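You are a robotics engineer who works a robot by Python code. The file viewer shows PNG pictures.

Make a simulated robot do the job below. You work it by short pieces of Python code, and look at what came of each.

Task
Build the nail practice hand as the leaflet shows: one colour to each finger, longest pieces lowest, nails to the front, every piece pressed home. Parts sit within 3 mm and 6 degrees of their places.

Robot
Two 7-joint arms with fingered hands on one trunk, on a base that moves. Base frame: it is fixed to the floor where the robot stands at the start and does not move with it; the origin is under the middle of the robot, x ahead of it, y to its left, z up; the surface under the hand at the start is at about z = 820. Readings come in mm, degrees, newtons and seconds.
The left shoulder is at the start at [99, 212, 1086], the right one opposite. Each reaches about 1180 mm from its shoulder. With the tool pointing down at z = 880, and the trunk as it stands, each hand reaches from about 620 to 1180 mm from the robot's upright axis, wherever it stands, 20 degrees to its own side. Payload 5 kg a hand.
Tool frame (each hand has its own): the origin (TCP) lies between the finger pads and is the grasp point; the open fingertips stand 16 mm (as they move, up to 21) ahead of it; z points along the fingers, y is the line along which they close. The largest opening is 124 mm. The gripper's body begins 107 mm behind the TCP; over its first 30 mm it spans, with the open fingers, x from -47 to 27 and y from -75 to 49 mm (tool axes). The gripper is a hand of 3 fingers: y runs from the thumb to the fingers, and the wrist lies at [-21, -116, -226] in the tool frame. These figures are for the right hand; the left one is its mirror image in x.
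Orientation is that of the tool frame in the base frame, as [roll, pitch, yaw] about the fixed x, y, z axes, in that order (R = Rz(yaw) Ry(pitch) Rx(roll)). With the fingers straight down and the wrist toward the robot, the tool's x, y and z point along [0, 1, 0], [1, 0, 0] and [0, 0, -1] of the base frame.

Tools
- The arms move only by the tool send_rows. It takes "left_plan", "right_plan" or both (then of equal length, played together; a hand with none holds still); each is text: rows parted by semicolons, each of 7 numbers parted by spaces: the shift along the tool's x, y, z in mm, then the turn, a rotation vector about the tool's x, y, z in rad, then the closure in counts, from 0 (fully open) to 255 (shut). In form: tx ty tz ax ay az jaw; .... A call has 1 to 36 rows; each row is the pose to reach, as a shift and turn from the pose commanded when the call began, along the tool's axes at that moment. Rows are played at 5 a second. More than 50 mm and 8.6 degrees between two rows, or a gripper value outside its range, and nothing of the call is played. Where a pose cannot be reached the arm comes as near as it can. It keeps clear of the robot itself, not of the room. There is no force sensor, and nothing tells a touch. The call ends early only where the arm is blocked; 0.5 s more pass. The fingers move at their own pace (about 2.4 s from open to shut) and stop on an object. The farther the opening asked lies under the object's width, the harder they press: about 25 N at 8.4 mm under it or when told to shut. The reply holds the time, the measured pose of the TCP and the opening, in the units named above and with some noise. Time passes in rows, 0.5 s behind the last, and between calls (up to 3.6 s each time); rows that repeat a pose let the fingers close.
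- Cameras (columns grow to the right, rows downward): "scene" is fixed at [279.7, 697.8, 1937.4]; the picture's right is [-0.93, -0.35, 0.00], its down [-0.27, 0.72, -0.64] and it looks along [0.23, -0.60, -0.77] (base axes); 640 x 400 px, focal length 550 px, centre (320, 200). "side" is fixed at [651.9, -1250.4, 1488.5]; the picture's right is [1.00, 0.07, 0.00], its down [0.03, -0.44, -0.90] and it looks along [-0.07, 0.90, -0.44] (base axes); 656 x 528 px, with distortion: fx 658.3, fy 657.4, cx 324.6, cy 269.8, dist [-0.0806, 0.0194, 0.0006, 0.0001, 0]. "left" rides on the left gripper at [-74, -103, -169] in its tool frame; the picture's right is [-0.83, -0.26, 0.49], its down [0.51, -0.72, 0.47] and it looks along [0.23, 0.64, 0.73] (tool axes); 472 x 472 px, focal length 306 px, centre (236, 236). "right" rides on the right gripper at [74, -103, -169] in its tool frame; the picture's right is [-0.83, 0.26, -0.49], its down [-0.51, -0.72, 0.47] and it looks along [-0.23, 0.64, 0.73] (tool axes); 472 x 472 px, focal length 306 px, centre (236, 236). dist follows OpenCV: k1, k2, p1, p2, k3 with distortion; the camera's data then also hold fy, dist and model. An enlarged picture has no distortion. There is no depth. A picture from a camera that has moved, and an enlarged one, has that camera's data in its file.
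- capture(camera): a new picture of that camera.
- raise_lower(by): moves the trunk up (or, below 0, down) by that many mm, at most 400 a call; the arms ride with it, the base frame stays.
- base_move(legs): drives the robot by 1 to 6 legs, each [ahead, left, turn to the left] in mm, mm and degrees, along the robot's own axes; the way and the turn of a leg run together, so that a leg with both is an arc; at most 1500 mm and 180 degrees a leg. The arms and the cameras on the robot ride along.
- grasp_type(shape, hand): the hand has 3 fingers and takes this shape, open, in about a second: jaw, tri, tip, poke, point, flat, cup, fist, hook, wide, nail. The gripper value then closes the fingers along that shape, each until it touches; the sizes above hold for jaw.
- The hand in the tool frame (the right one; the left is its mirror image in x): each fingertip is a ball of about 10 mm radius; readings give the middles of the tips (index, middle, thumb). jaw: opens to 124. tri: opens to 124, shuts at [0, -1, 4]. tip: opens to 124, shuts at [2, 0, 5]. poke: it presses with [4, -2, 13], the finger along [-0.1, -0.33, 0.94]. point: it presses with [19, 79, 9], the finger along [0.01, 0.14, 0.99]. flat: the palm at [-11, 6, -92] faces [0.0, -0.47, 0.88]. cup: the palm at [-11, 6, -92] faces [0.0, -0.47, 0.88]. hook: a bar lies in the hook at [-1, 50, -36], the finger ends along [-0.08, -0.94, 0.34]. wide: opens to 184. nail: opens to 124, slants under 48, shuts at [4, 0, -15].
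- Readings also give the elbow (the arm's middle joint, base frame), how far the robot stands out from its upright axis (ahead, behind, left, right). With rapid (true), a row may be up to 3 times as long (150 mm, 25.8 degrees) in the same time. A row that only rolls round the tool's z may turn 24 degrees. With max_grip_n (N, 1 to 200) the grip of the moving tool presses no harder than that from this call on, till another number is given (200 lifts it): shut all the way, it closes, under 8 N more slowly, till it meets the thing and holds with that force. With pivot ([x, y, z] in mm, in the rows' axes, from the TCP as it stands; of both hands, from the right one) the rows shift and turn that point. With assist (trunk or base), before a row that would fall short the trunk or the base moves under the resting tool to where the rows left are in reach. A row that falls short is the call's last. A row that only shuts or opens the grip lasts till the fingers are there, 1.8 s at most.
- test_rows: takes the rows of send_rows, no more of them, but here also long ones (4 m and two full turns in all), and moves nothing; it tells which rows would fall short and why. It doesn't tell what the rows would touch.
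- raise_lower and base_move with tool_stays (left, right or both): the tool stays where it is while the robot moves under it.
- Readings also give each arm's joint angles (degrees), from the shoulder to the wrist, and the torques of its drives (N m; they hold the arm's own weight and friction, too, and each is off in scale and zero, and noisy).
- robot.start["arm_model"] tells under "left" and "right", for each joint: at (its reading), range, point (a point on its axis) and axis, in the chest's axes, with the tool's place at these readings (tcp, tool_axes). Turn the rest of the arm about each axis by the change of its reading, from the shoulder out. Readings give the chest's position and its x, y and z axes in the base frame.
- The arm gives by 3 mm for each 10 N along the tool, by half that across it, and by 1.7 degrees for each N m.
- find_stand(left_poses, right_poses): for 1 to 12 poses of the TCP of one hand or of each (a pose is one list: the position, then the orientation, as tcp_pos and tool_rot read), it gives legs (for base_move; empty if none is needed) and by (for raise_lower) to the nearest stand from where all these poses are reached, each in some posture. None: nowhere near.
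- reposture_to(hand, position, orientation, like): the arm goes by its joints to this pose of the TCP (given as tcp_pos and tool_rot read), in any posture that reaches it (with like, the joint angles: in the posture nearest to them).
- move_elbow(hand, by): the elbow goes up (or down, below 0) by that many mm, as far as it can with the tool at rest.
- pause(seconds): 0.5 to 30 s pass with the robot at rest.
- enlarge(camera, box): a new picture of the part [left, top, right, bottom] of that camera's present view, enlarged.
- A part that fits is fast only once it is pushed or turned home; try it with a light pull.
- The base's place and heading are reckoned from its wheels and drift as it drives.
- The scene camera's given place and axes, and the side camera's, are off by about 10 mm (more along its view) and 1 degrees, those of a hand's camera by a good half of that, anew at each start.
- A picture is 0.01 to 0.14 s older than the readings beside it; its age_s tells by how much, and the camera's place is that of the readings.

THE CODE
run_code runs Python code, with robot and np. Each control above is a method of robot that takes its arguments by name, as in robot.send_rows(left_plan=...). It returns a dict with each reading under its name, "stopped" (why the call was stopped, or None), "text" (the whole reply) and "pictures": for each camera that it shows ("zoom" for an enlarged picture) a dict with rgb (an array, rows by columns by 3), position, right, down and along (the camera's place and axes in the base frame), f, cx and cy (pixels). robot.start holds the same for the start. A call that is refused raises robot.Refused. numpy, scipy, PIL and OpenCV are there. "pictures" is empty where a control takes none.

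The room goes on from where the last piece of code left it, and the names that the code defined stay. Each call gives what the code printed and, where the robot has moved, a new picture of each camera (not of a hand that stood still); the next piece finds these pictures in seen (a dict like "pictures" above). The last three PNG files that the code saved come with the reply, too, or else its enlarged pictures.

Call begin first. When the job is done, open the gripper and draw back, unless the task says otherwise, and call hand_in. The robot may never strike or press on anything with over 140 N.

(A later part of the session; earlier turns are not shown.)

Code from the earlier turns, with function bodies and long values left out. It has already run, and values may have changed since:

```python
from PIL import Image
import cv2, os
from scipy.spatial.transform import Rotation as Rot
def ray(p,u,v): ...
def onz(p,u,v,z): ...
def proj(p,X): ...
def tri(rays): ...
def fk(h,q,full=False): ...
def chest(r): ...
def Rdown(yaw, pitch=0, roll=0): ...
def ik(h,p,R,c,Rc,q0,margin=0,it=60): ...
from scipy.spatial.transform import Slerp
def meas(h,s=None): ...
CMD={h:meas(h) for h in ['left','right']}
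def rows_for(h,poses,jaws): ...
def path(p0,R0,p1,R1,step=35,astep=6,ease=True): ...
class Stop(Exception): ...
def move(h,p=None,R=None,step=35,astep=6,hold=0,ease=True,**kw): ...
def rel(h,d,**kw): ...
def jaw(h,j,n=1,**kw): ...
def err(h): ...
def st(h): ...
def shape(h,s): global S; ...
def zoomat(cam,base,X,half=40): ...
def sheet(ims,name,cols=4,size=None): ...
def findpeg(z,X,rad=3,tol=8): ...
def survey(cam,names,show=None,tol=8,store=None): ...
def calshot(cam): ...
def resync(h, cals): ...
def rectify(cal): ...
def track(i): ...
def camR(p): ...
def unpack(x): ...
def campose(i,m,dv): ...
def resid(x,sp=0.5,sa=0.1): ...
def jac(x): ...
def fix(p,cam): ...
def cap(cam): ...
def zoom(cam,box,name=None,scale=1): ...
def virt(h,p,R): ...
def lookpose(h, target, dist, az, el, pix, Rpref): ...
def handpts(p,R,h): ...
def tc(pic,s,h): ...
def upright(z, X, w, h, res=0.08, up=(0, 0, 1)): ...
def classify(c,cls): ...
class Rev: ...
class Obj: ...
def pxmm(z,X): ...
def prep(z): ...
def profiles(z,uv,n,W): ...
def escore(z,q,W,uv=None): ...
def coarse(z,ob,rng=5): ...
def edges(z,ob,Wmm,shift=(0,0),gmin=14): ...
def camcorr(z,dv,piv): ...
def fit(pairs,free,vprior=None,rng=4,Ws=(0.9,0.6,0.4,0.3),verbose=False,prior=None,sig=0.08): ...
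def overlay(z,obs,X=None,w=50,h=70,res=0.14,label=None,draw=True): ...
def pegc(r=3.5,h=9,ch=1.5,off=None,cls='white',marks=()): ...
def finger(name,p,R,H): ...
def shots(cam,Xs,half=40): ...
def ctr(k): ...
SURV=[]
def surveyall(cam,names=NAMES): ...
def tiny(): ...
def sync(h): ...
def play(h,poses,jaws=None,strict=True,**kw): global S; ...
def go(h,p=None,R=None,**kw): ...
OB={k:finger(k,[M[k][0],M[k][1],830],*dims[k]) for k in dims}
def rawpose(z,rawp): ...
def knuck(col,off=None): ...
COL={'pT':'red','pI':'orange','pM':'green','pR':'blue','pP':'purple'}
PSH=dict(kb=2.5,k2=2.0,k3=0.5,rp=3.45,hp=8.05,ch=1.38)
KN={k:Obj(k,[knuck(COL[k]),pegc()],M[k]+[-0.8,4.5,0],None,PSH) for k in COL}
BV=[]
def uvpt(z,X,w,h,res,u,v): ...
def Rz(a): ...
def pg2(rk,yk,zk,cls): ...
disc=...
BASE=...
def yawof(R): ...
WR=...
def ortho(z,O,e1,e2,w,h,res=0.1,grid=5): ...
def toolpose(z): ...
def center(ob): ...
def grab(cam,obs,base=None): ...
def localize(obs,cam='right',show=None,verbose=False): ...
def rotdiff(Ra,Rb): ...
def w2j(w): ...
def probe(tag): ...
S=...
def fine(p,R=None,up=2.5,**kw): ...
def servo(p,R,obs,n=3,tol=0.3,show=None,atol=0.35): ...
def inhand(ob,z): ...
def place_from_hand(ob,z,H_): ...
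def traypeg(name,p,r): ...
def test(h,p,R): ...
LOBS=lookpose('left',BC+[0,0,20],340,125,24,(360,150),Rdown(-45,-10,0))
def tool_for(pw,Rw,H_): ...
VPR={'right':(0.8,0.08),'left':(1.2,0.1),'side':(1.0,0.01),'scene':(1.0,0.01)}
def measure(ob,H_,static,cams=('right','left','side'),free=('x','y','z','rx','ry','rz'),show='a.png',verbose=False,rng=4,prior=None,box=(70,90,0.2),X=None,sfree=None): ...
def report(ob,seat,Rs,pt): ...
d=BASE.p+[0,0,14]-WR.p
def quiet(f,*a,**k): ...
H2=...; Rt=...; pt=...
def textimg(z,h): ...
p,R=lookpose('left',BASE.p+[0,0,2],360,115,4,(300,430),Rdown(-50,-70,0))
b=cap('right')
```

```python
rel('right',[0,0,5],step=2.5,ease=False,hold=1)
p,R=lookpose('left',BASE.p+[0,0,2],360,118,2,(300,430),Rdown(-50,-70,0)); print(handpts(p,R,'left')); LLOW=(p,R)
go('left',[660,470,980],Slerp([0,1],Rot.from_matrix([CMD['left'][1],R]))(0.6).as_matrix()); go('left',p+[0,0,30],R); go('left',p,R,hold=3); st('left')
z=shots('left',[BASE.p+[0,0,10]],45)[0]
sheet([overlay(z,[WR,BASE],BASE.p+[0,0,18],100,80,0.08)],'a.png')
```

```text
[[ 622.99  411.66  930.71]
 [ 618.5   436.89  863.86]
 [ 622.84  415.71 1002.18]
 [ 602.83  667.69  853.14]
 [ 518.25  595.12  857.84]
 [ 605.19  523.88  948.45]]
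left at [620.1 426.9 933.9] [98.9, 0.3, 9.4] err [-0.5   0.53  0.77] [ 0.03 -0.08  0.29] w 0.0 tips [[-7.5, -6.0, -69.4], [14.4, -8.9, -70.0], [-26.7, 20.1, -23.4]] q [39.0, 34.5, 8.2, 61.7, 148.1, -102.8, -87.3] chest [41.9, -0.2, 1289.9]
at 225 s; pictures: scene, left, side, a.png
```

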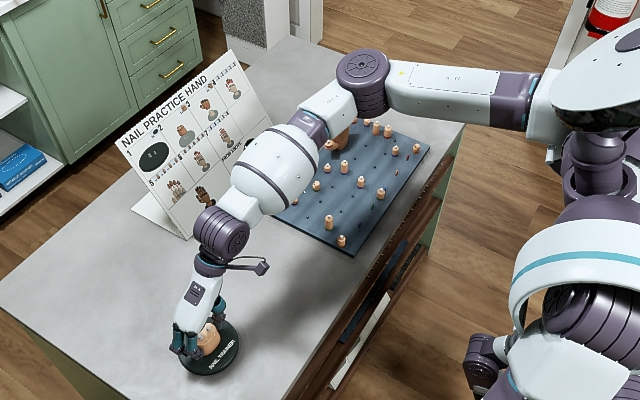

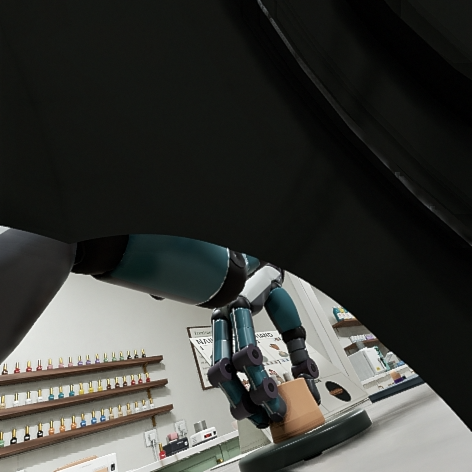

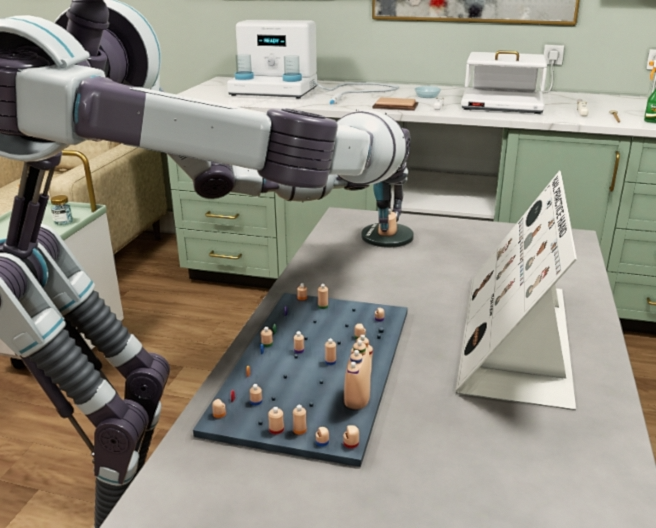

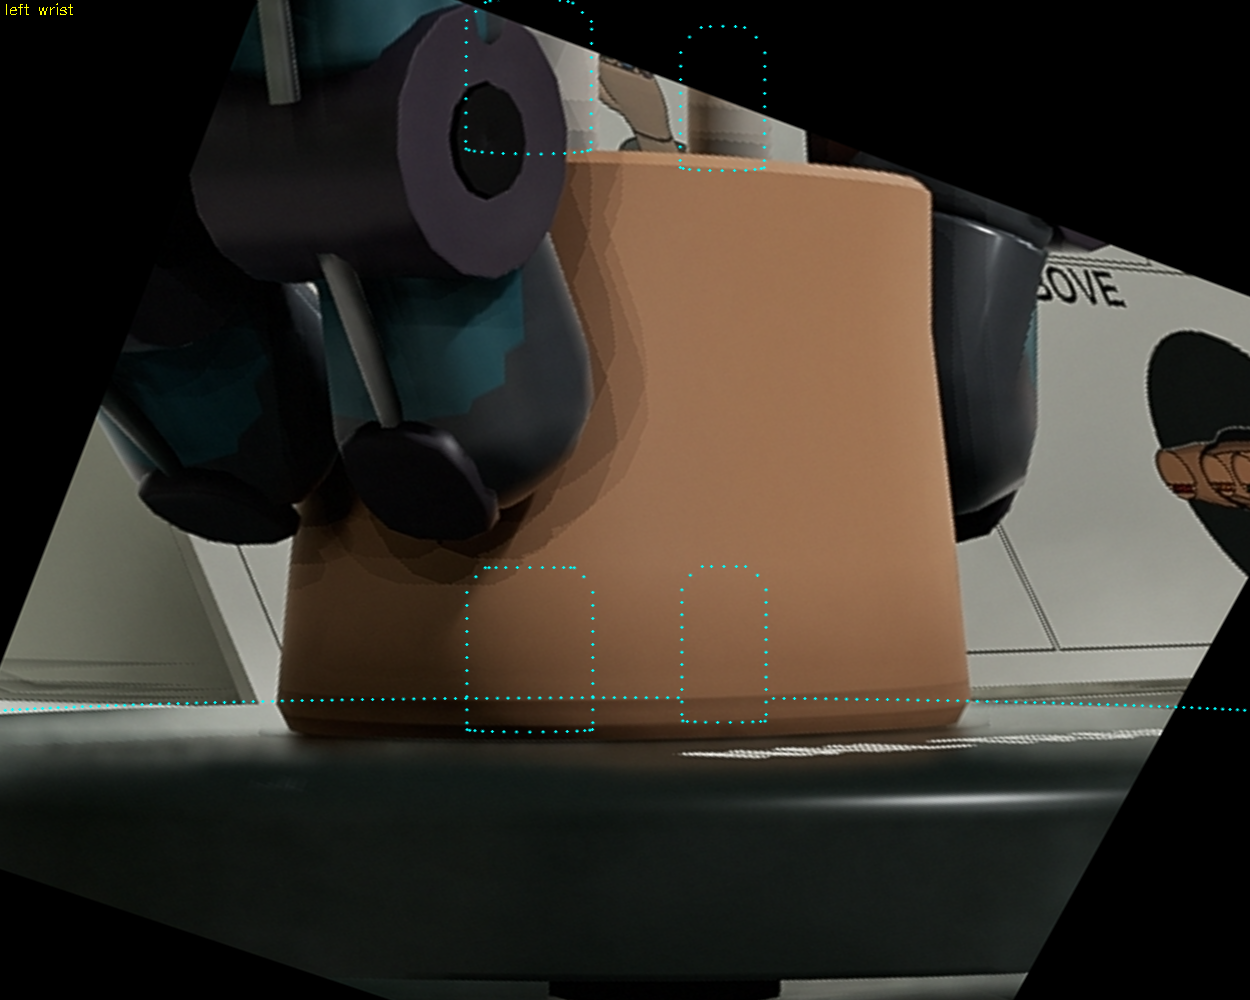

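```python
z=zoom('left',[215,300,387,472]); im1=overlay(z,[],BASE.p+[0,0,0],170,70,0.15)
R=LLOW[1]
go('left',LLOW[0]+[0,0,30],R); go('left',[660,470,980],Slerp([0,1],Rot.from_matrix([LOBS[1],R]))(0.6).as_matrix()); go('left',LOBS[0]+[0,0,20],LOBS[1]); go('left',*LOBS,hold=3); st('left')
def meas3(**k):
    global pt,Rt,H2
    (pt,Rt),H2=quiet(measure,WR,H2,[BASE],cams=('right','left','scene'),X=BASE.p+[0,0,30],box=(80,100,0.2),show=None,**k); report(WR,BASE.p,BASE.R,pt); print(H2[0],S['right_joint torques'])
meas3()
rel('right',[0,0,2],hold=2); meas3()
rel('right',[0,0,1.6],hold=2); meas3()
sheet([im1],'a.png')
```

```text
left at [683.3 473.9 888.8] [157.7, 0.6, 49.2] err [-1.14  0.1   0.7 ] [ 0.04 -0.12  0.1 ] w 0.0 tips [[-7.5, -6.0, -69.4], [14.4, -8.9, -70.0], [-26.7, 20.1, -23.4]] q [26.7, 61.0, -4.0, 94.1, 104.2, -47.4, -51.7] chest [41.3, 0.0, 1291.2]
  part-seat [0.22 0.15 1.77] rot [-0.08 -0.31  0.05] tool true-cmd [-1.09 -0.37  1.83] reading-cmd [-0.44  0.28  0.52] w 45.4
[-0.74  1.32 29.9 ] [45.19, -3.18, 19.31, 0.98, 0.43, 1.17, 0.07]
  part-seat [0.34 0.16 1.64] rot [-0.05 -0.46  0.06] tool true-cmd [-1.16 -0.49 -0.03] reading-cmd [-0.44  0.18 -1.38] w 45.7
[-0.88  1.41 30.19] [47.75, -2.89, 21.16, 0.92, 0.49, 1.56, 0.13]
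  part-seat [0.3  0.26 1.68] rot [ 0.05 -0.4   0.08] tool true-cmd [-1.09 -0.48 -1.34] reading-cmd [-0.34  0.18 -2.68] w 44.9
[-0.79  1.5  30.43] [51.44, -2.29, 24.68, 1.03, 0.49, 2.26, 0.15]
at 232 s; pictures: scene, left, side, a.png
```

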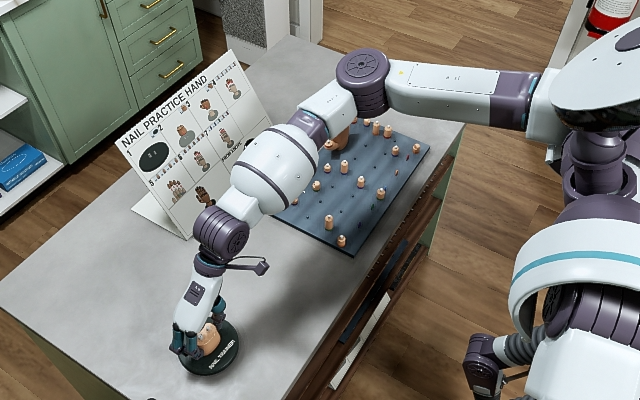

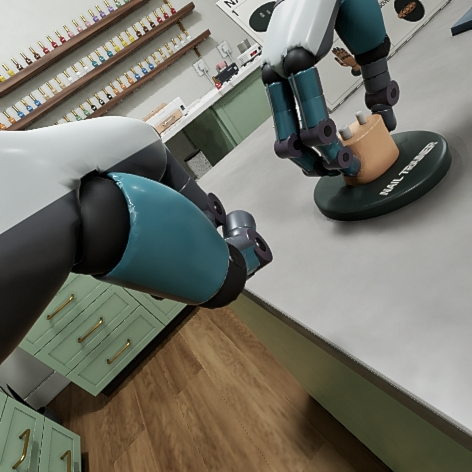

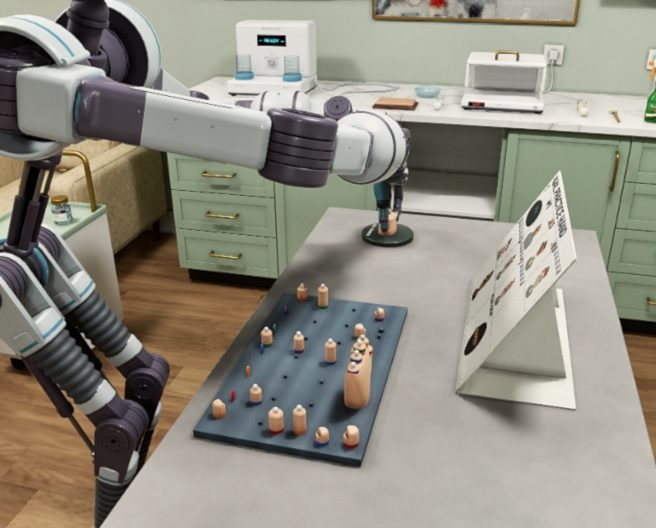

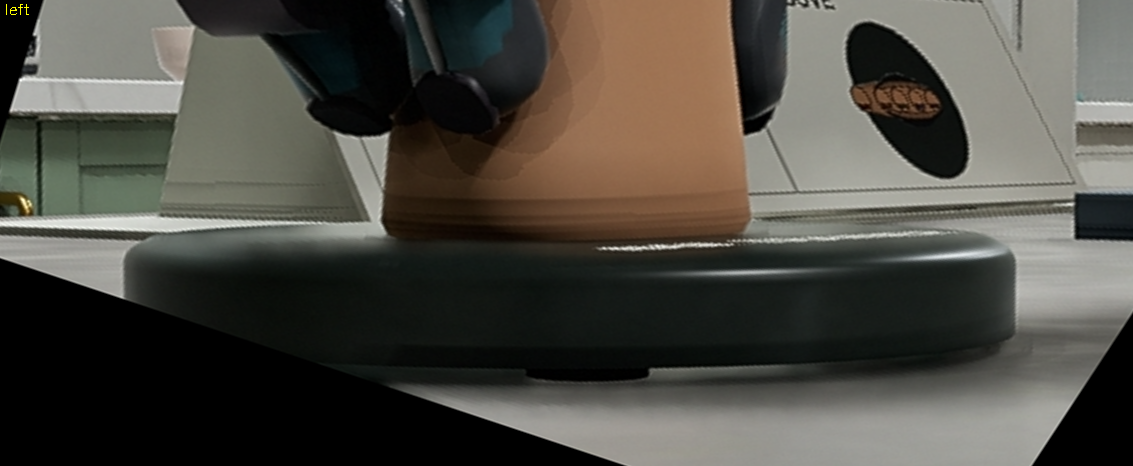

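```python
rel('right',[0,0,-1.5],hold=1)
jaw('right',w2j(70),3); rel('right',[0,0,70],step=15,hold=1); go('right',[690,180,1020],Rdown(25),hold=3); st('right')
ps=[]
for cam in ['right','left','side','scene']: ps+=grab(cam,[WR,BASE])
b0=BASE.copy()
res=fit(ps,{'wrist':['x','y','z','rz','rx','ry']},{z['view']:VPR[z['cam']] for z,_ in ps},rng=3,verbose=True); print(res['dv'])
print(BASE.R.T@(WR.p-BASE.p),rotdiff(WR.R,BASE.R))
d=KN['pT'].p-KN['pP'].p; py=np.degrees(np.arctan2(-d[0],d[1])); Rp=Rz(py); print(py,[ (k,Rp.T@(KN[k].p-KN['pM'].p)) for k in COL])
O=KN['pM'].p*[1,1,0]+[0,0,886]
z1=shots('side',[O],45)[0]; z2=shots('scene',[O],40)[0]
sheet([overlay(z1,[],O,90,130,0.2),overlay(z2,[],O,130,130,0.2),ortho(SURV[3]['pM'],O,-Rp[:,1],[0,0,1],140,130,0.2,10)],'a.png')
```

```text
right at [ 689.5  180.  1020.1] [179.9, 0.1, 115.0] err [-0.44  0.    0.09] [-0.04 -0.12  0.  ] w 68.6 tips [[11.6, 44.1, 4.7], [-12.5, 44.9, 4.7], [-0.7, -46.4, 3.8]] q [118.0, 17.3, -100.1, 103.8, 57.1, -65.2, 71.6] chest [41.4, -0.3, 1292.0]
   right wrist score 0.96 n 74 / 119 rms 0.188
   right base score 0.77 n 377 / 392 rms 0.087
   left wrist score 0.78 n 90 / 92 rms 0.078
   left base score 0.58 n 242 / 267 rms 0.117
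   side wrist score 1.00 n 60 / 113 rms 0.202
   side base score 0.63 n 221 / 268 rms 0.139
   scene wrist score 0.88 n 67 / 107 rms 0.191
   scene base score 0.78 n 341 / 359 rms 0.102
{83: array([-1.71, -0.24, -0.47, -0.05,  0.12,  0.03]), 84: array([-0.78,  0.89,  0.96, -0.01, -0.05, -0.01]), 85: array([-0.13, -0.13, -0.2 , -0.  ,  0.  ,  0.  ]), 86: array([ 0.62, -0.63, -1.89,  0.  , -0.  , -0.  ])}
[1.01 0.08 1.81] [-0.22 -1.31 -0.06]
-10.734264052610838 [('pT', array([  0.03,  52.31, -37.91])), ('pI', array([-0.03, 22.43, -3.99])), ('pM', array([0., 0., 0.])), ('pR', array([ -0.03, -22.95,  -3.95])), ('pP', array([  0.03, -44.86, -10.92]))]
at 239 s; pictures: scene, right, side
```

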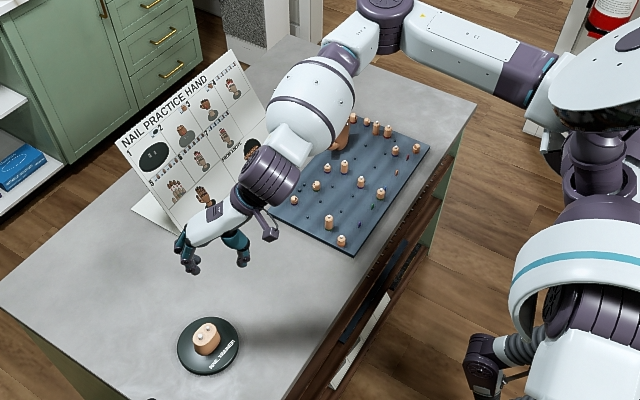

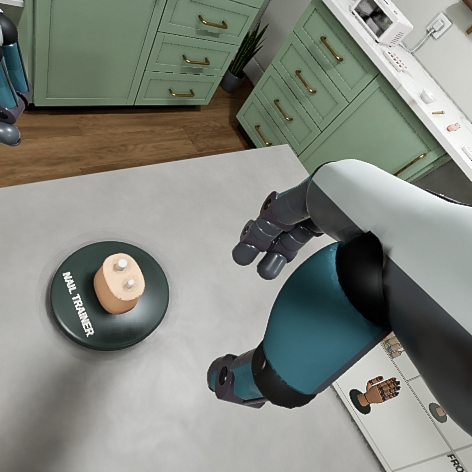

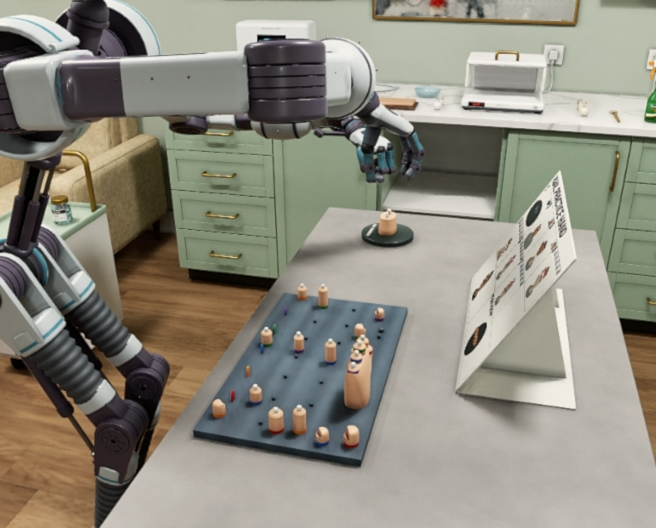

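```python
os.replace('a.png','palm.png')
WR.R=BASE.R.copy(); WR.p=BASE.p+[0,0,1.75]
res=fit(ps,{'wrist':['x','y','z','rz','hp','rb','rs','ch']},{z['view']:(0.4,0.02) for z,_ in ps},rng=1.5,verbose=True,prior={'wrist':dict(hp=1,rb=.2,rs=.2,ch=.2)})
print(BASE.R.T@(WR.p-BASE.p),rotdiff(WR.R,BASE.R),WR.sh)
sheet([overlay(z,WR,WR.p+[0,0,48],45,35,0.12) for z,o_ in ps if o_ is WR],'b.png')
Image.open('palm.png').save('c.png')
```

```text
right wrist score 0.96 n 95 / 122 rms 0.155
   right base score 0.75 n 377 / 392 rms 0.086
   left wrist score 0.78 n 80 / 89 rms 0.095
   left base score 0.58 n 242 / 266 rms 0.115
   side wrist score 0.99 n 95 / 117 rms 0.138
   side base score 0.63 n 229 / 268 rms 0.134
   scene wrist score 0.88 n 56 / 111 rms 0.210
   scene base score 0.78 n 344 / 359 rms 0.100
[-0.14 -0.04  1.01] [ 0.    0.   -0.13] {'rb': np.float64(4.845453904239897), 'rs': np.float64(3.349742905016996), 'hp': np.float64(12.191144454784801), 'ch': np.float64(1.387638764853962), 'yb': 11, 'ys': -12, 'H': 43.55, 'c': (0, 0, 28), 'sz': 45}
at 239 s; pictures: b.png
```

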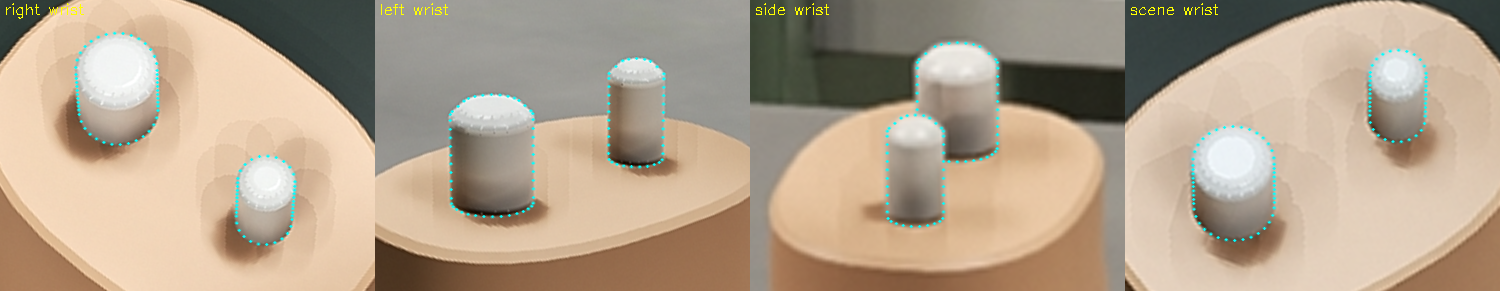

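View /workdir/runs/start0/palm.png

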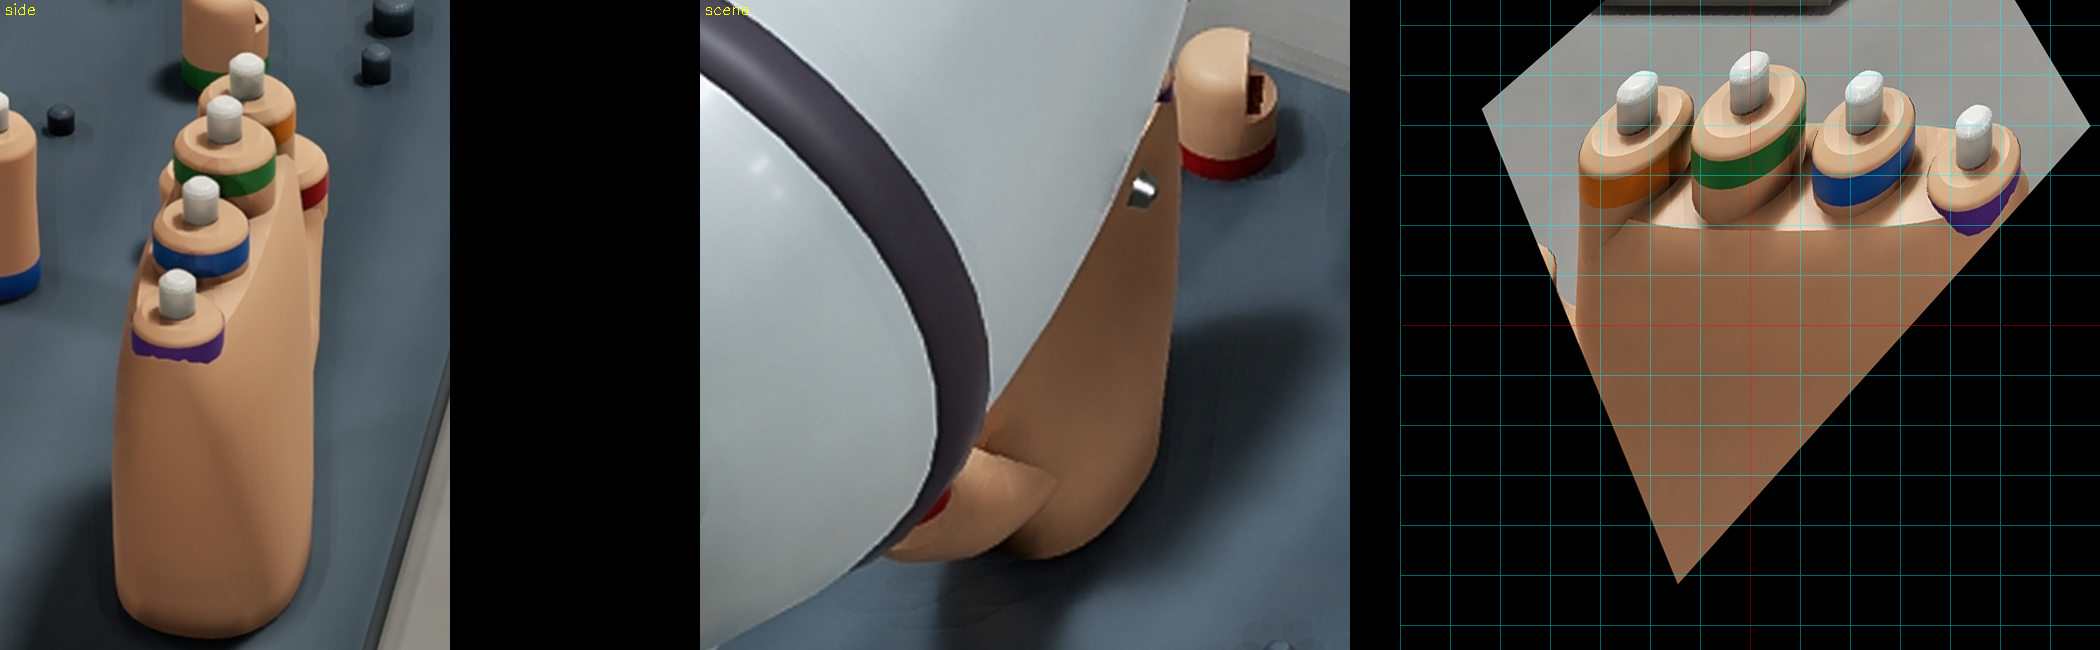

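```python
WR.sh.update(hp=12.0,rb=4.9,rs=3.42,ch=1.4,H=44); WR.p=np.array([BASE.p[0],BASE.p[1],836.45])+BASE.R@[-0.1,0,0]; WR.R=BASE.R.copy(); WR.sh['c']=(0,0,48); WR.sh['sz']=28
class Hole:
    def __init__(s,r,off): s.r=r; s.off=off
    def inside(s,sh,X): return np.zeros(X.shape[:-1],bool)
    def samples(s,sh,C,ds=0.7):
        if (C-s.off(sh))[2]>-20: return None
        th=np.linspace(0,2*np.pi,int(2*np.pi*s.r/ds),endpoint=False); N=np.c_[np.cos(th),np.sin(th),0*th]
        return np.c_[0*th,th],N,np.c_[-np.sin(th),np.cos(th),0*th],['hole']*len(th),[None]*len(th)
    def points(s,sh,par): return np.c_[s.r*np.cos(par[:,1]),s.r*np.sin(par[:,1]),0*par[:,1]]+s.off(sh)
_cl=classify
def classify(c,cls):
    if cls=='hole': return np.asarray(c).max(-1)<55
    return _cl(c,cls)
KOFF={'pT':(52.31,58),'pI':(22.43,92),'pM':(0,96),'pR':(-22.95,92),'pP':(-44.86,85)}
comps=[]
for k,(y_,z_) in KOFF.items():
    off=(lambda y_,z_:(lambda s:np.array([0,y_+s['yk'],z_])))(y_,z_)
    comps+=[knuck(COL[k],off),pegc(off=off)]
comps+=[Hole(5.42,lambda s:np.array([s['xh'],11+s['yh'],s['zh']])),Hole(3.92,lambda s:np.array([s['xh'],-12+s['yh'],s['zh']]))]
PALM=Obj('palm',comps,KN['pM'].p-Rp@[0,11,96.05],Rp,dict(PSH,k3=0.76,k2=1.96,yk=11,xh=0,yh=0,zh=0,c=(0,14,80),sz=62))
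Rg=Rdown(py); pg_=PALM.p+Rp@[-1.2,0,68]
go('right',[660,-100,1060],Rdown(0)); jaw('right',w2j(62),1); go('right',pg_+[0,0,130],Rg); go('right',pg_+[0,0,60],Rg,step=20,hold=2); st('right')
LO=[PALM,OB['blue1'],OB['purple2'],OB['purple1']]
pt,Rt=servo(pg_+[0,0,60],Rg,LO,n=1)
move('right',CMD['right'][0]+pg_-pt,Rg@Rt.T@CMD['right'][1],step=10,hold=2)
pt,Rt=servo(pg_,Rg,LO,n=2,show='a.png'); st('right')
z=shots('side',[pg_],45)[0]; sheet([overlay(z,PALM,pg_,120,120,0.2)],'b.png')
```

```text
right at [ 634.8 -408.5  963.9] [-179.7, 0.0, 79.2] err [0.98 0.64 0.81] [ 0.05  0.26 -0.06] w 61.5 tips [[12.4, 40.8, 5.2], [-11.4, 40.6, 5.1], [0.0, -42.0, 3.3]] q [120.8, 80.1, -110.4, 122.8, 49.7, -59.5, 66.8] chest [42.3, 0.4, 1288.3]
 servo err [ 0.81 -0.23 -0.93] [-0.03 -0.17  0.22]
 servo err [-0.43  0.1   0.22] [-0.2   0.25 -0.34]
 servo err [ 0.31  0.39 -0.3 ] [-0.16  0.26 -0.3 ]
right at [ 634.6 -410.5  903.1] [179.9, -0.2, 79.5] err [ 0.4  -1.23  0.72] [ 0.2  -0.    0.02] w 61.5 tips [[12.4, 40.8, 5.2], [-11.4, 40.6, 5.1], [0.0, -42.0, 3.3]] q [114.2, 78.6, -111.4, 120.6, 42.4, -54.4, 71.4] chest [42.4, 0.3, 1288.3]
at 250 s; pictures: scene, right, side, a.png, b.png
```

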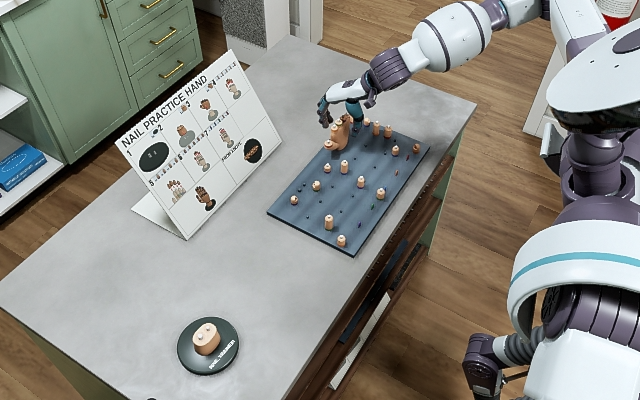

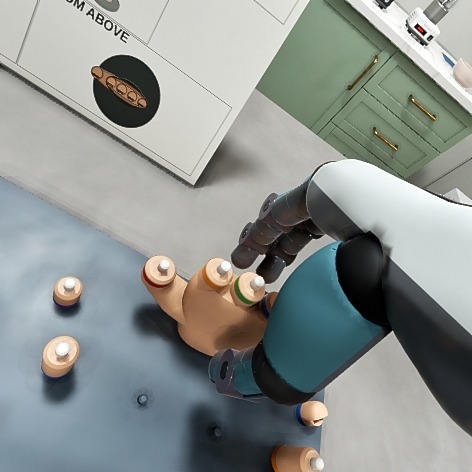

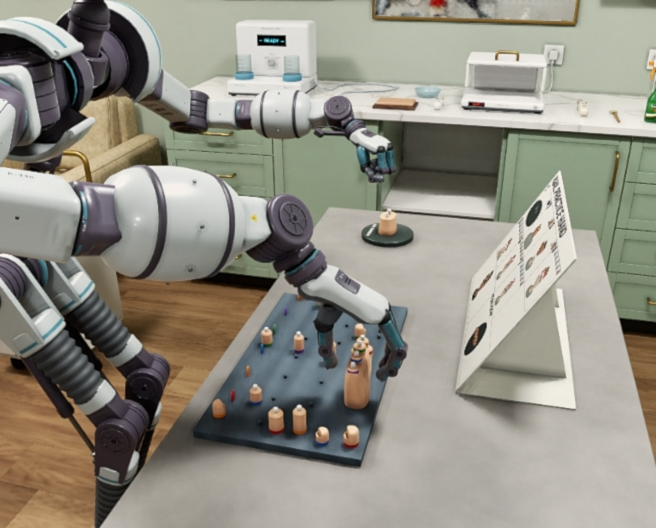

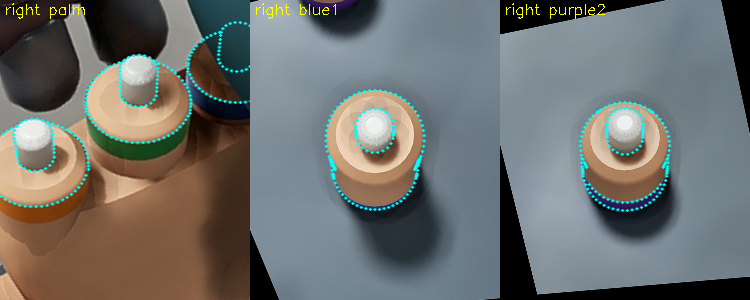

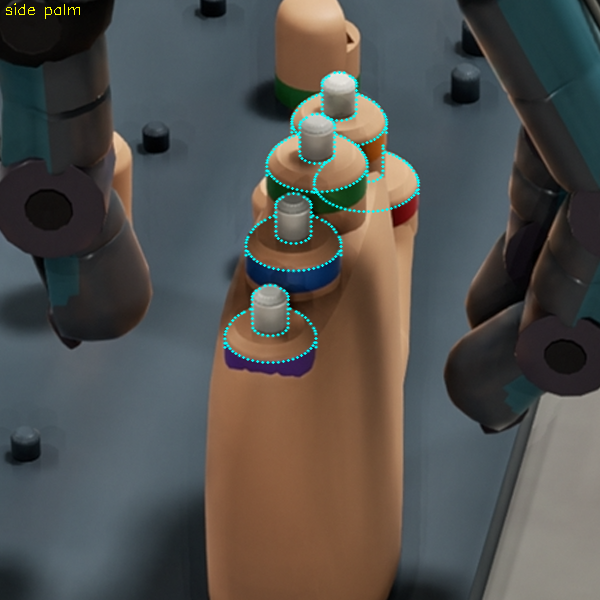

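```python
p0=PALM.copy()
jaw('right',w2j(42),2); play('right',[CMD['right']]*6,list(np.linspace(w2j(40),w2j(28),6)),max_grip_n=22); jaw('right',255,2,max_grip_n=22); st('right')
HP=(Rt.T@(PALM.p-pt),Rt.T@PALM.R); print(HP[0])
(pt,Rt),HP=measure(PALM,HP,[OB['blue1'],OB['purple2']],cams=('right','side'),show=None); print(HP[0],PALM.p-p0.p,rotdiff(PALM.R,p0.R))
rel('right',[0,0,10],step=3,ease=False); rel('right',[0,0,50],step=12,hold=2); st('right')
(pt,Rt),HP=measure(PALM,HP,[OB['blue1'],OB['purple2']],cams=('right','side'),box=(120,140,0.22)); print(HP[0],PALM.p-p0.p,rotdiff(PALM.R,p0.R))
```

```text
right at [ 634.7 -410.4  902.9] [179.8, -0.2, 79.5] err [ 0.5  -1.13  0.52] [ 0.18 -0.1   0.02] w 24.0 tips [[12.6, 21.4, 5.2], [-12.9, 20.6, 4.0], [0.2, -19.7, 3.4]] q [114.2, 78.6, -111.4, 120.6, 42.4, -54.3, 71.4] chest [42.5, 0.4, 1288.3]
[ 0.19  1.16 68.31]
  n ri:blue1 128/160 ri:purple2 154/161 ri:palm 248/319 si:palm 362/398 si:blue1 122/134 si:purple2 11/19
  sd [0.14 0.09 0.07 0.05 0.09 0.05]
[-0.07  1.01 68.26] [-0.05 -0.1   0.32] [-0.03 -0.72 -0.28]
right at [ 634.8 -409.2  962. ] [179.9, -0.2, 79.5] err [ 0.6   0.07 -0.38] [ 0.2  -0.    0.02] w 22.5 tips [[12.4, 20.7, 5.2], [-12.9, 20.6, 4.0], [-0.2, -20.3, 3.3]] q [121.8, 80.5, -111.1, 122.9, 49.7, -58.8, 66.4] chest [43.6, 0.1, 1286.5]
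  n ri:blue1 109/128 ri:purple2 131/147 ri:palm 233/326 si:palm 337/385 si:blue1 217/243 si:purple2 0/0
  sd [0.14 0.13 0.09 0.05 0.09 0.05]
[-1.66  0.54 68.17] [-1.05 -1.87 60.4 ] [-1.42 -0.31  0.2 ]
at 258 s; pictures: scene, right, side, a.png
```

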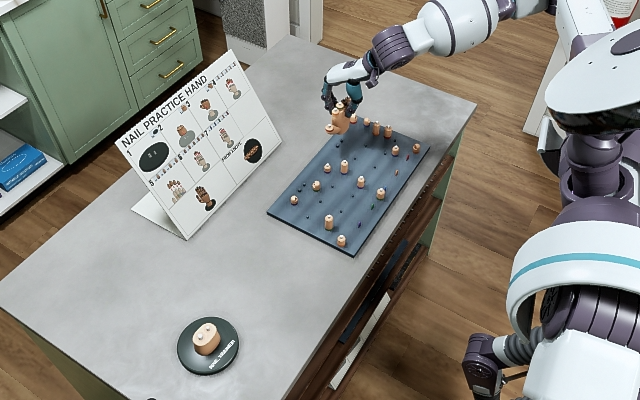

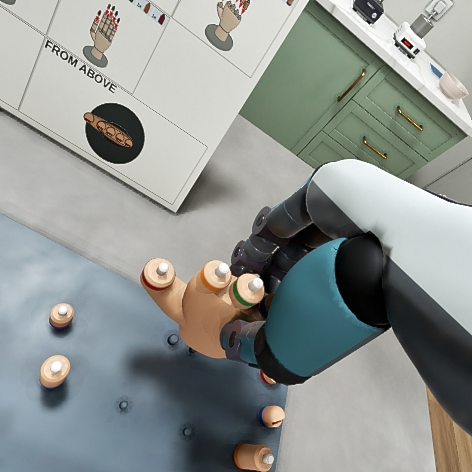

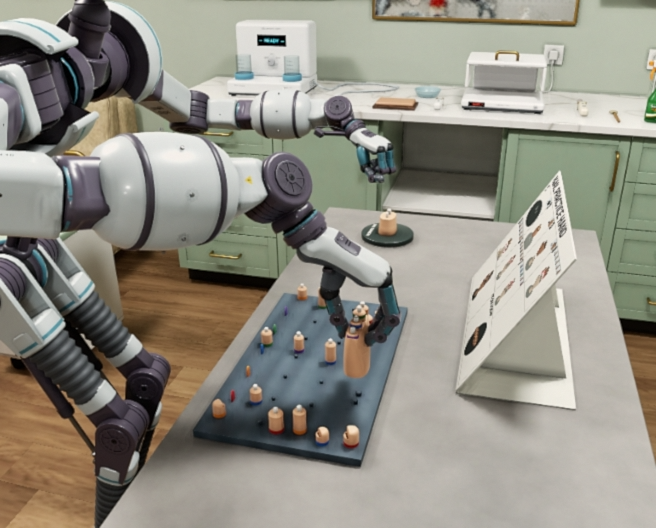

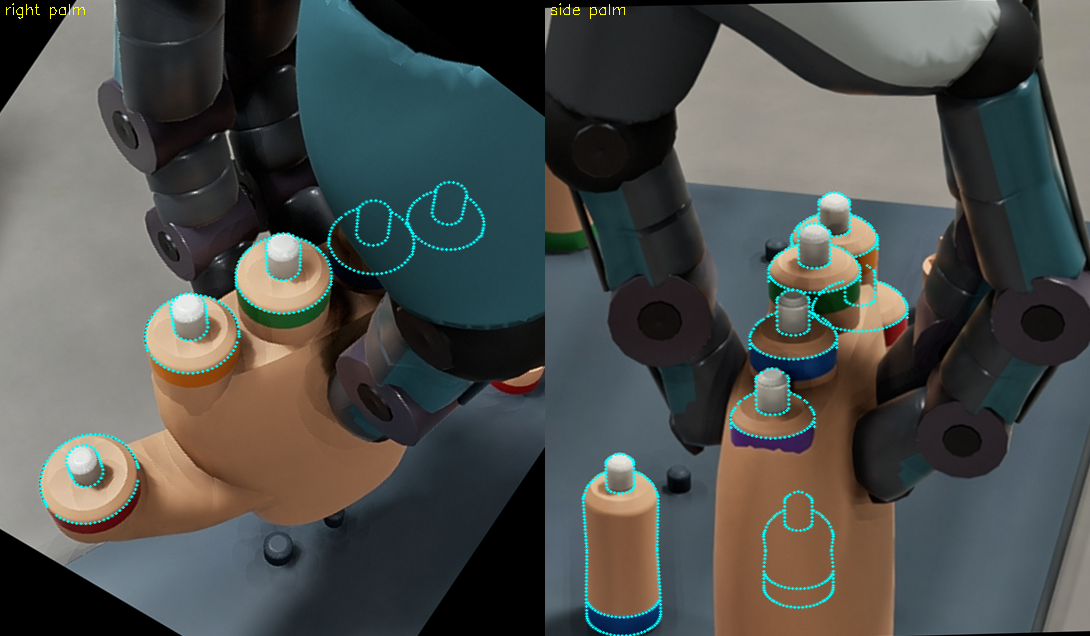

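```python
go('right',[650,-380,1060],step=25); go('right',[680,100,1060],step=30)
pT_,RT_=tool_for(WR.p+[0,0,44+30],WR.R,HP)
go('right',pT_+[0,0,50],RT_,step=25); go('right',pT_,RT_,step=15,hold=3); st('right')
TP=[traypeg('tb',p0.p+p0.R@[0,11,0],4.6),traypeg('ts',p0.p+p0.R@[0,-12,0],3.1)]
ref_=[OB['blue1'],OB['purple2'],OB['orange1']]
ps=grab('side',TP+ref_); ps+=grab('scene',TP+ref_)
res=fit(ps,{t.name:['x','y','rp','hp'] for t in TP},{ps[0][0]['view']:(1,0.01),ps[-1][0]['view']:(1,0.01)},rng=3,verbose=True)
for t in TP: print(p0.R.T@(t.p-p0.p),t.sh)
sheet([overlay(z,TP,p0.p,50,40,0.12) for z,ob in ps if ob is TP[0]],'b.png')
(pt,Rt),HP=measure(PALM,HP,[WR,BASE],cams=('right','left','side'),X=WR.p+[0,0,110],box=(130,170,0.3)); print(HP[0]); SEAT=WR.p+[0,0,44]; report(PALM,SEAT,WR.R,pt)
```

```text
right at [692.9 272.8 977.5] [-179.8, -1.6, 75.9] err [ 0.56 -0.37 -1.01] [-0.04 -0.08 -0.04] w 22.1 tips [[13.0, 20.9, 4.9], [-13.2, 20.4, 4.1], [-0.2, -20.3, 3.3]] q [114.5, -1.8, -99.8, 88.5, 55.1, -89.4, 108.2] chest [43.4, 0.1, 1284.9]
   side tb score 0.81 n 9 / 32 rms 0.236
   side ts score 0.91 n 19 / 23 rms 0.148
   side blue1 score 0.93 n 217 / 244 rms 0.109
   side purple2 score 0.92 n 151 / 177 rms 0.123
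   side orange1 score 0.89 n 205 / 248 rms 0.127
   scene tb score 0.84 n 31 / 41 rms 0.162
   scene ts score 1.00 n 12 / 34 rms 0.240
   scene blue1 score 0.93 n 190 / 234 rms 0.147
   scene purple2 score 0.56 n 74 / 108 rms 0.181
   scene orange1 score 0.93 n 188 / 246 rms 0.155
[ 0.11 10.34  0.  ] {'rp': np.float64(4.841308097315758), 'hp': np.float64(3.1010493951014526), 'ch': 1.2, 'sz': 15}
[ -0.09 -12.14   0.  ] {'rp': np.float64(3.3325604119960937), 'hp': np.float64(3.084371803116947), 'ch': 1.2, 'sz': 15}
  n ri:wrist 0/0 ri:base 210/228 ri:palm 198/314 le:palm 225/271 le:wrist 71/75 le:base 237/267 si:palm 249/314 si:wrist 37/87 si:base 223/272
  sd [0.15 0.13 0.05 0.05 0.09 0.06]
[-0.72 -0.12 68.1 ]
  part-seat [-1.65 -0.07 28.52] rot [ 0.38 -0.09 -0.36] tool true-cmd [-1.5  -0.64 -1.45] reading-cmd [ 0.56 -0.37 -1.01] w 22.1
at 268 s; pictures: scene, right, side, b.png, a.png
```

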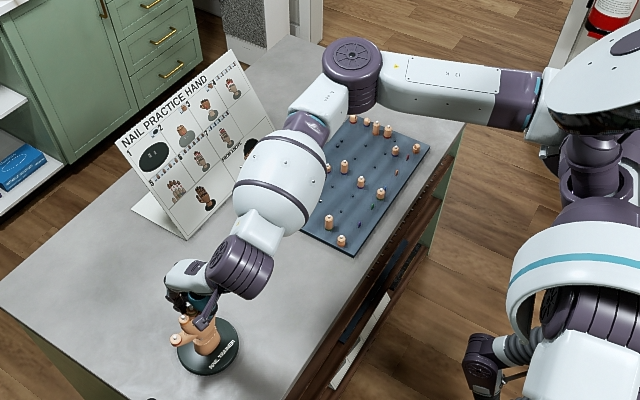

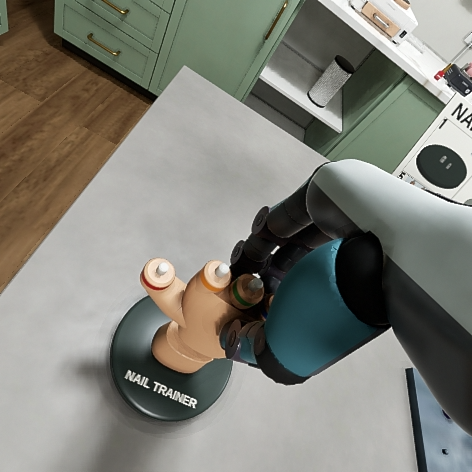

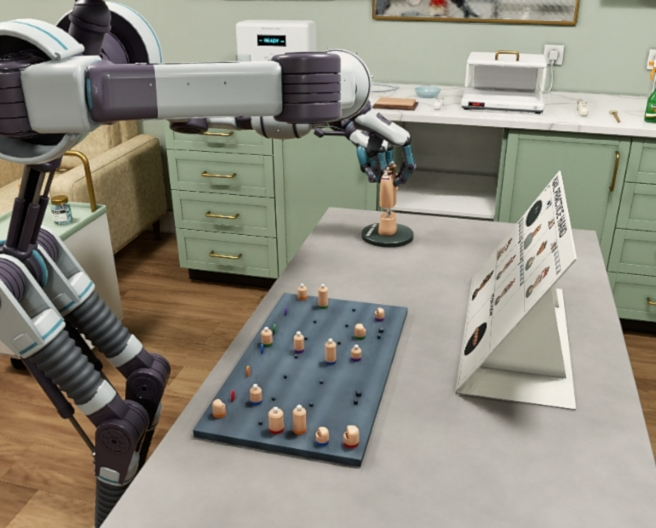

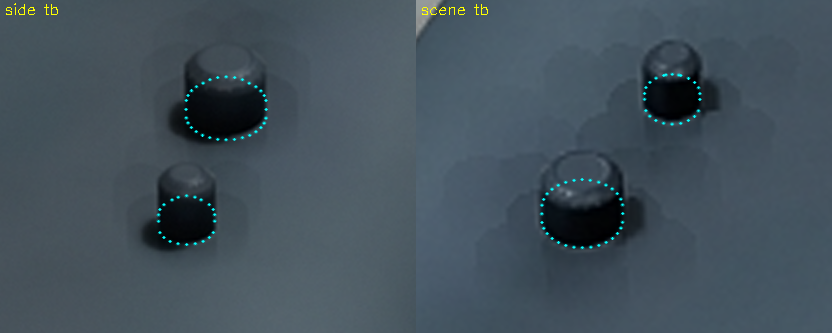

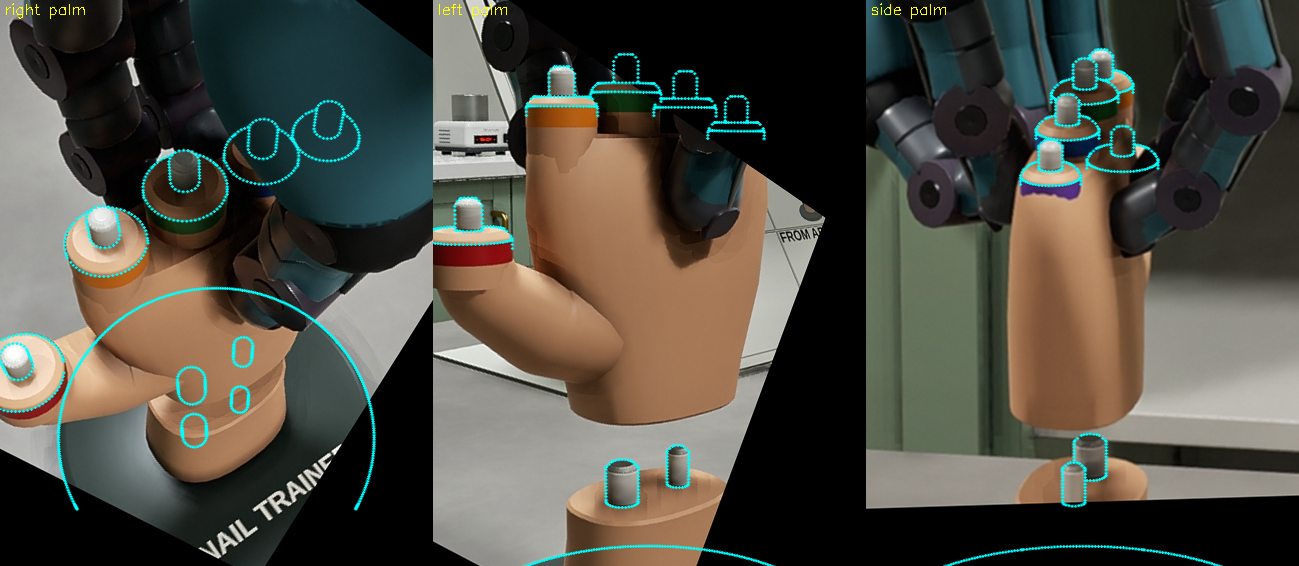

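```python
def correct(ob,pw,Rw,pt,Rt,rot=True):
    # commanded pose that puts the held part at (pw,Rw)
    D=Rw@ob.R.T if rot else np.eye(3); pn=np.array(pw)+D@(pt-ob.p)
    return CMD['right'][0]+(pn-pt),D@CMD['right'][1]
BASE.comps=[disc]
SEAT=WR.p+[0,0,44]+WR.R@[0,0.35,0]
move('right',*correct(PALM,SEAT+[0,0,15],WR.R,pt,Rt),step=4,hold=3)
(pt,Rt),HP=measure(PALM,HP,[WR,BASE],cams=('right','left','side'),X=WR.p+[0,0,60],box=(90,80,0.16)); print(HP[0]); report(PALM,SEAT,WR.R,pt)
```

```text
n ri:wrist 0/0 ri:base 189/211 ri:palm 191/312 le:palm 259/317 le:wrist 28/34 le:base 241/266 si:palm 253/323 si:wrist 27/33 si:base 213/262
  sd [0.14 0.13 0.05 0.05 0.09 0.06]
[-0.72  0.15 68.17]
  part-seat [-0.21  0.64 15.36] rot [0.1  0.22 0.29] tool true-cmd [-1.43 -0.04 -1.02] reading-cmd [ 0.95 -0.53 -0.79] w 22.1
at 270 s; pictures: scene, right, side, a.png
```

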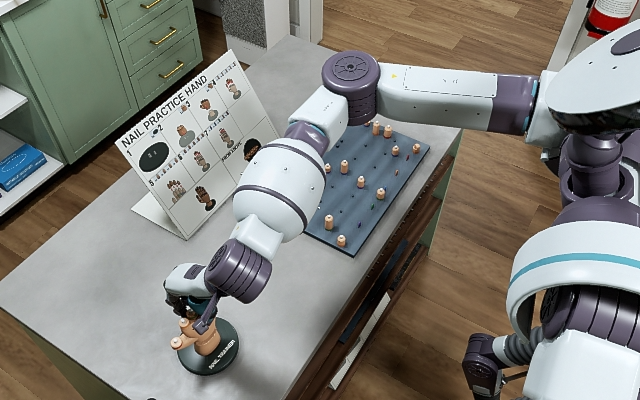

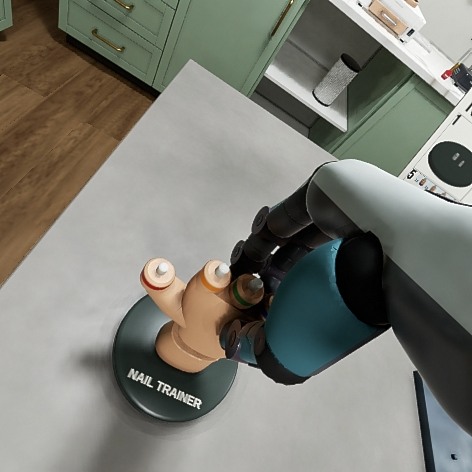

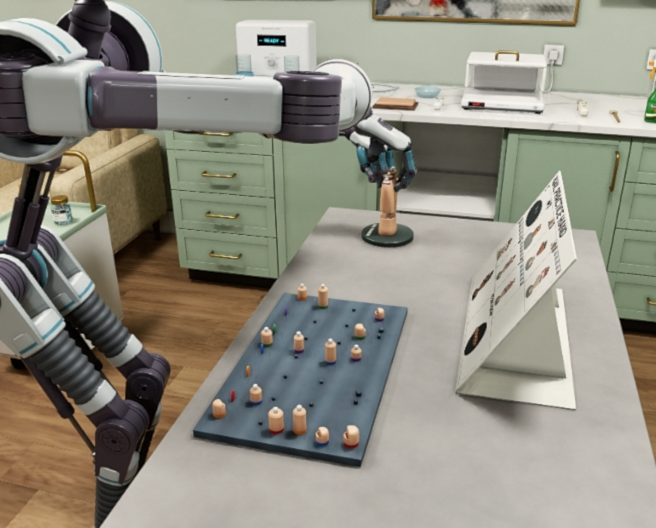

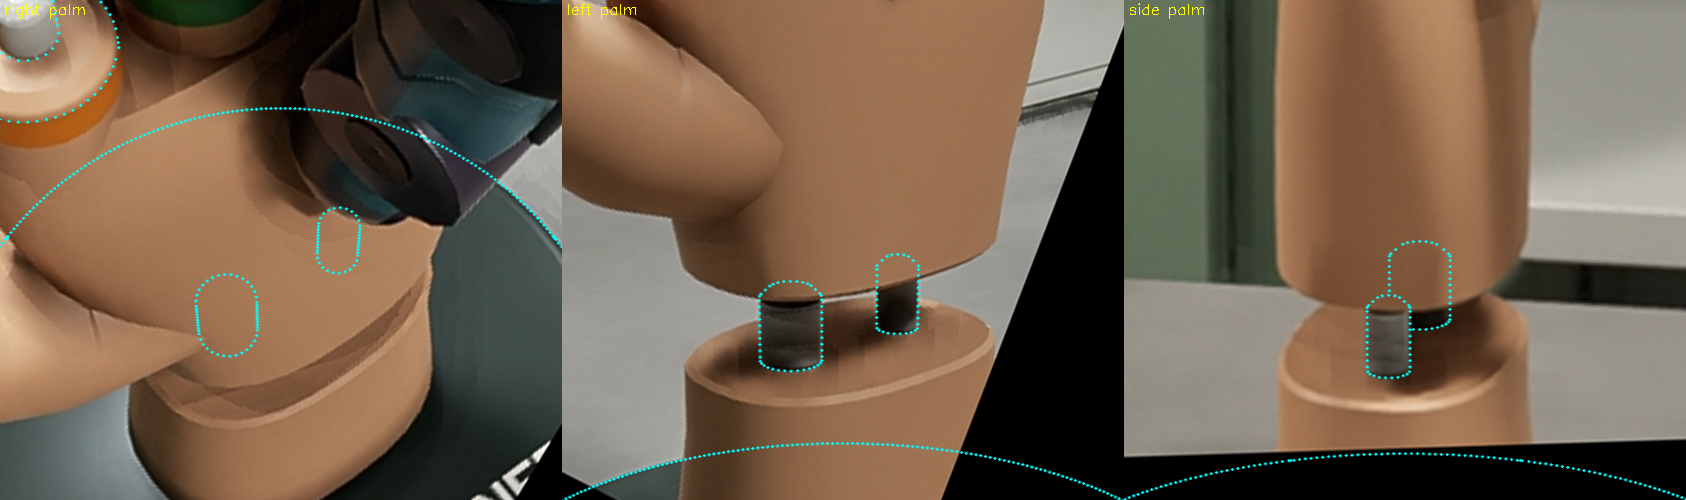

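```python
pc,Rc_=correct(PALM,SEAT+[0,0,12.5]+WR.R@[0,0.15,0],WR.R,pt,Rt,rot=False); move('right',pc,step=3,hold=1)
rel('right',[0,0,-7],step=1.8,ease=False,hold=2)
def mp(show=None):
    global pt,Rt,HP
    (pt,Rt),HP=quiet(measure,PALM,HP,[BASE],cams=('right','left','side'),X=WR.p+[0,0,60],box=(90,80,0.16),show=show); report(PALM,SEAT,WR.R,pt); print('   ',HP[0],S['right_joint torques'])
mp()
if (pt-CMD['right'][0])[2]<1.5:
    rel('right',[0,0,-4],step=2,ease=False,hold=2,max_grip_n=25); mp()
    for i in range(4):
        rel('right',[0,0,-2],hold=2); mp('a.png')
        if (pt-CMD['right'][0])[2]>4.5: break
```

```text
part-seat [-0.1   0.28  5.45] rot [0.44 0.25 0.99] tool true-cmd [-1.4  -0.37 -1.02] reading-cmd [0.37 0.2  0.07] w 21.5
    [-0.26  0.04 68.23] [47.56, -2.31, 21.83, -0.33, -1.19, 0.15, 0.24]
  part-seat [-0.45  0.33  0.88] rot [ 0.78 -0.22  1.11] tool true-cmd [-2.24 -0.57 -1.53] reading-cmd [-0.63 -0.9  -1.13] w 21.5
    [ 0.16  0.43 68.29] [47.52, -1.99, 21.57, 0.56, -1.2, 0.14, 0.25]
  part-seat [-0.41  0.28 -0.14] rot [ 0.52 -0.14  1.11] tool true-cmd [-2.12 -0.35 -0.59] reading-cmd [ 0.07 -0.1  -1.13] w 21.5
    [-0.12  0.4  68.25] [46.51, -2.57, 21.03, 0.39, -0.9, -0.02, 0.14]
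  part-seat [-0.23  0.35 -0.08] rot [ 0.63 -0.17  1.12] tool true-cmd [-1.99 -0.55  1.27] reading-cmd [ 0.27 -0.3   0.77] w 21.6
    [ 0.04  0.37 68.05] [43.94, -0.71, 18.4, 0.37, -0.37, -0.27, 0.07]
  part-seat [-0.32  0.69 -0.26] rot [ 0.24 -0.09  1.13] tool true-cmd [-1.92  0.2   2.87] reading-cmd [0.27 0.4  2.37] w 21.6
    [-0.4   0.33 67.82] [41.47, -1.48, 16.76, 0.25, 0.15, -0.38, -0.01]
  part-seat [-0.19  0.74 -0.31] rot [ 0.19 -0.14  1.1 ] tool true-cmd [-1.85  0.28  4.66] reading-cmd [-0.03  0.3   5.67] w 21.9
    [-0.47  0.37 67.67] [38.67, -0.63, 14.9, -0.37, 0.46, -0.26, -0.09]
at 276 s; pictures: scene, right, side, a.png
```

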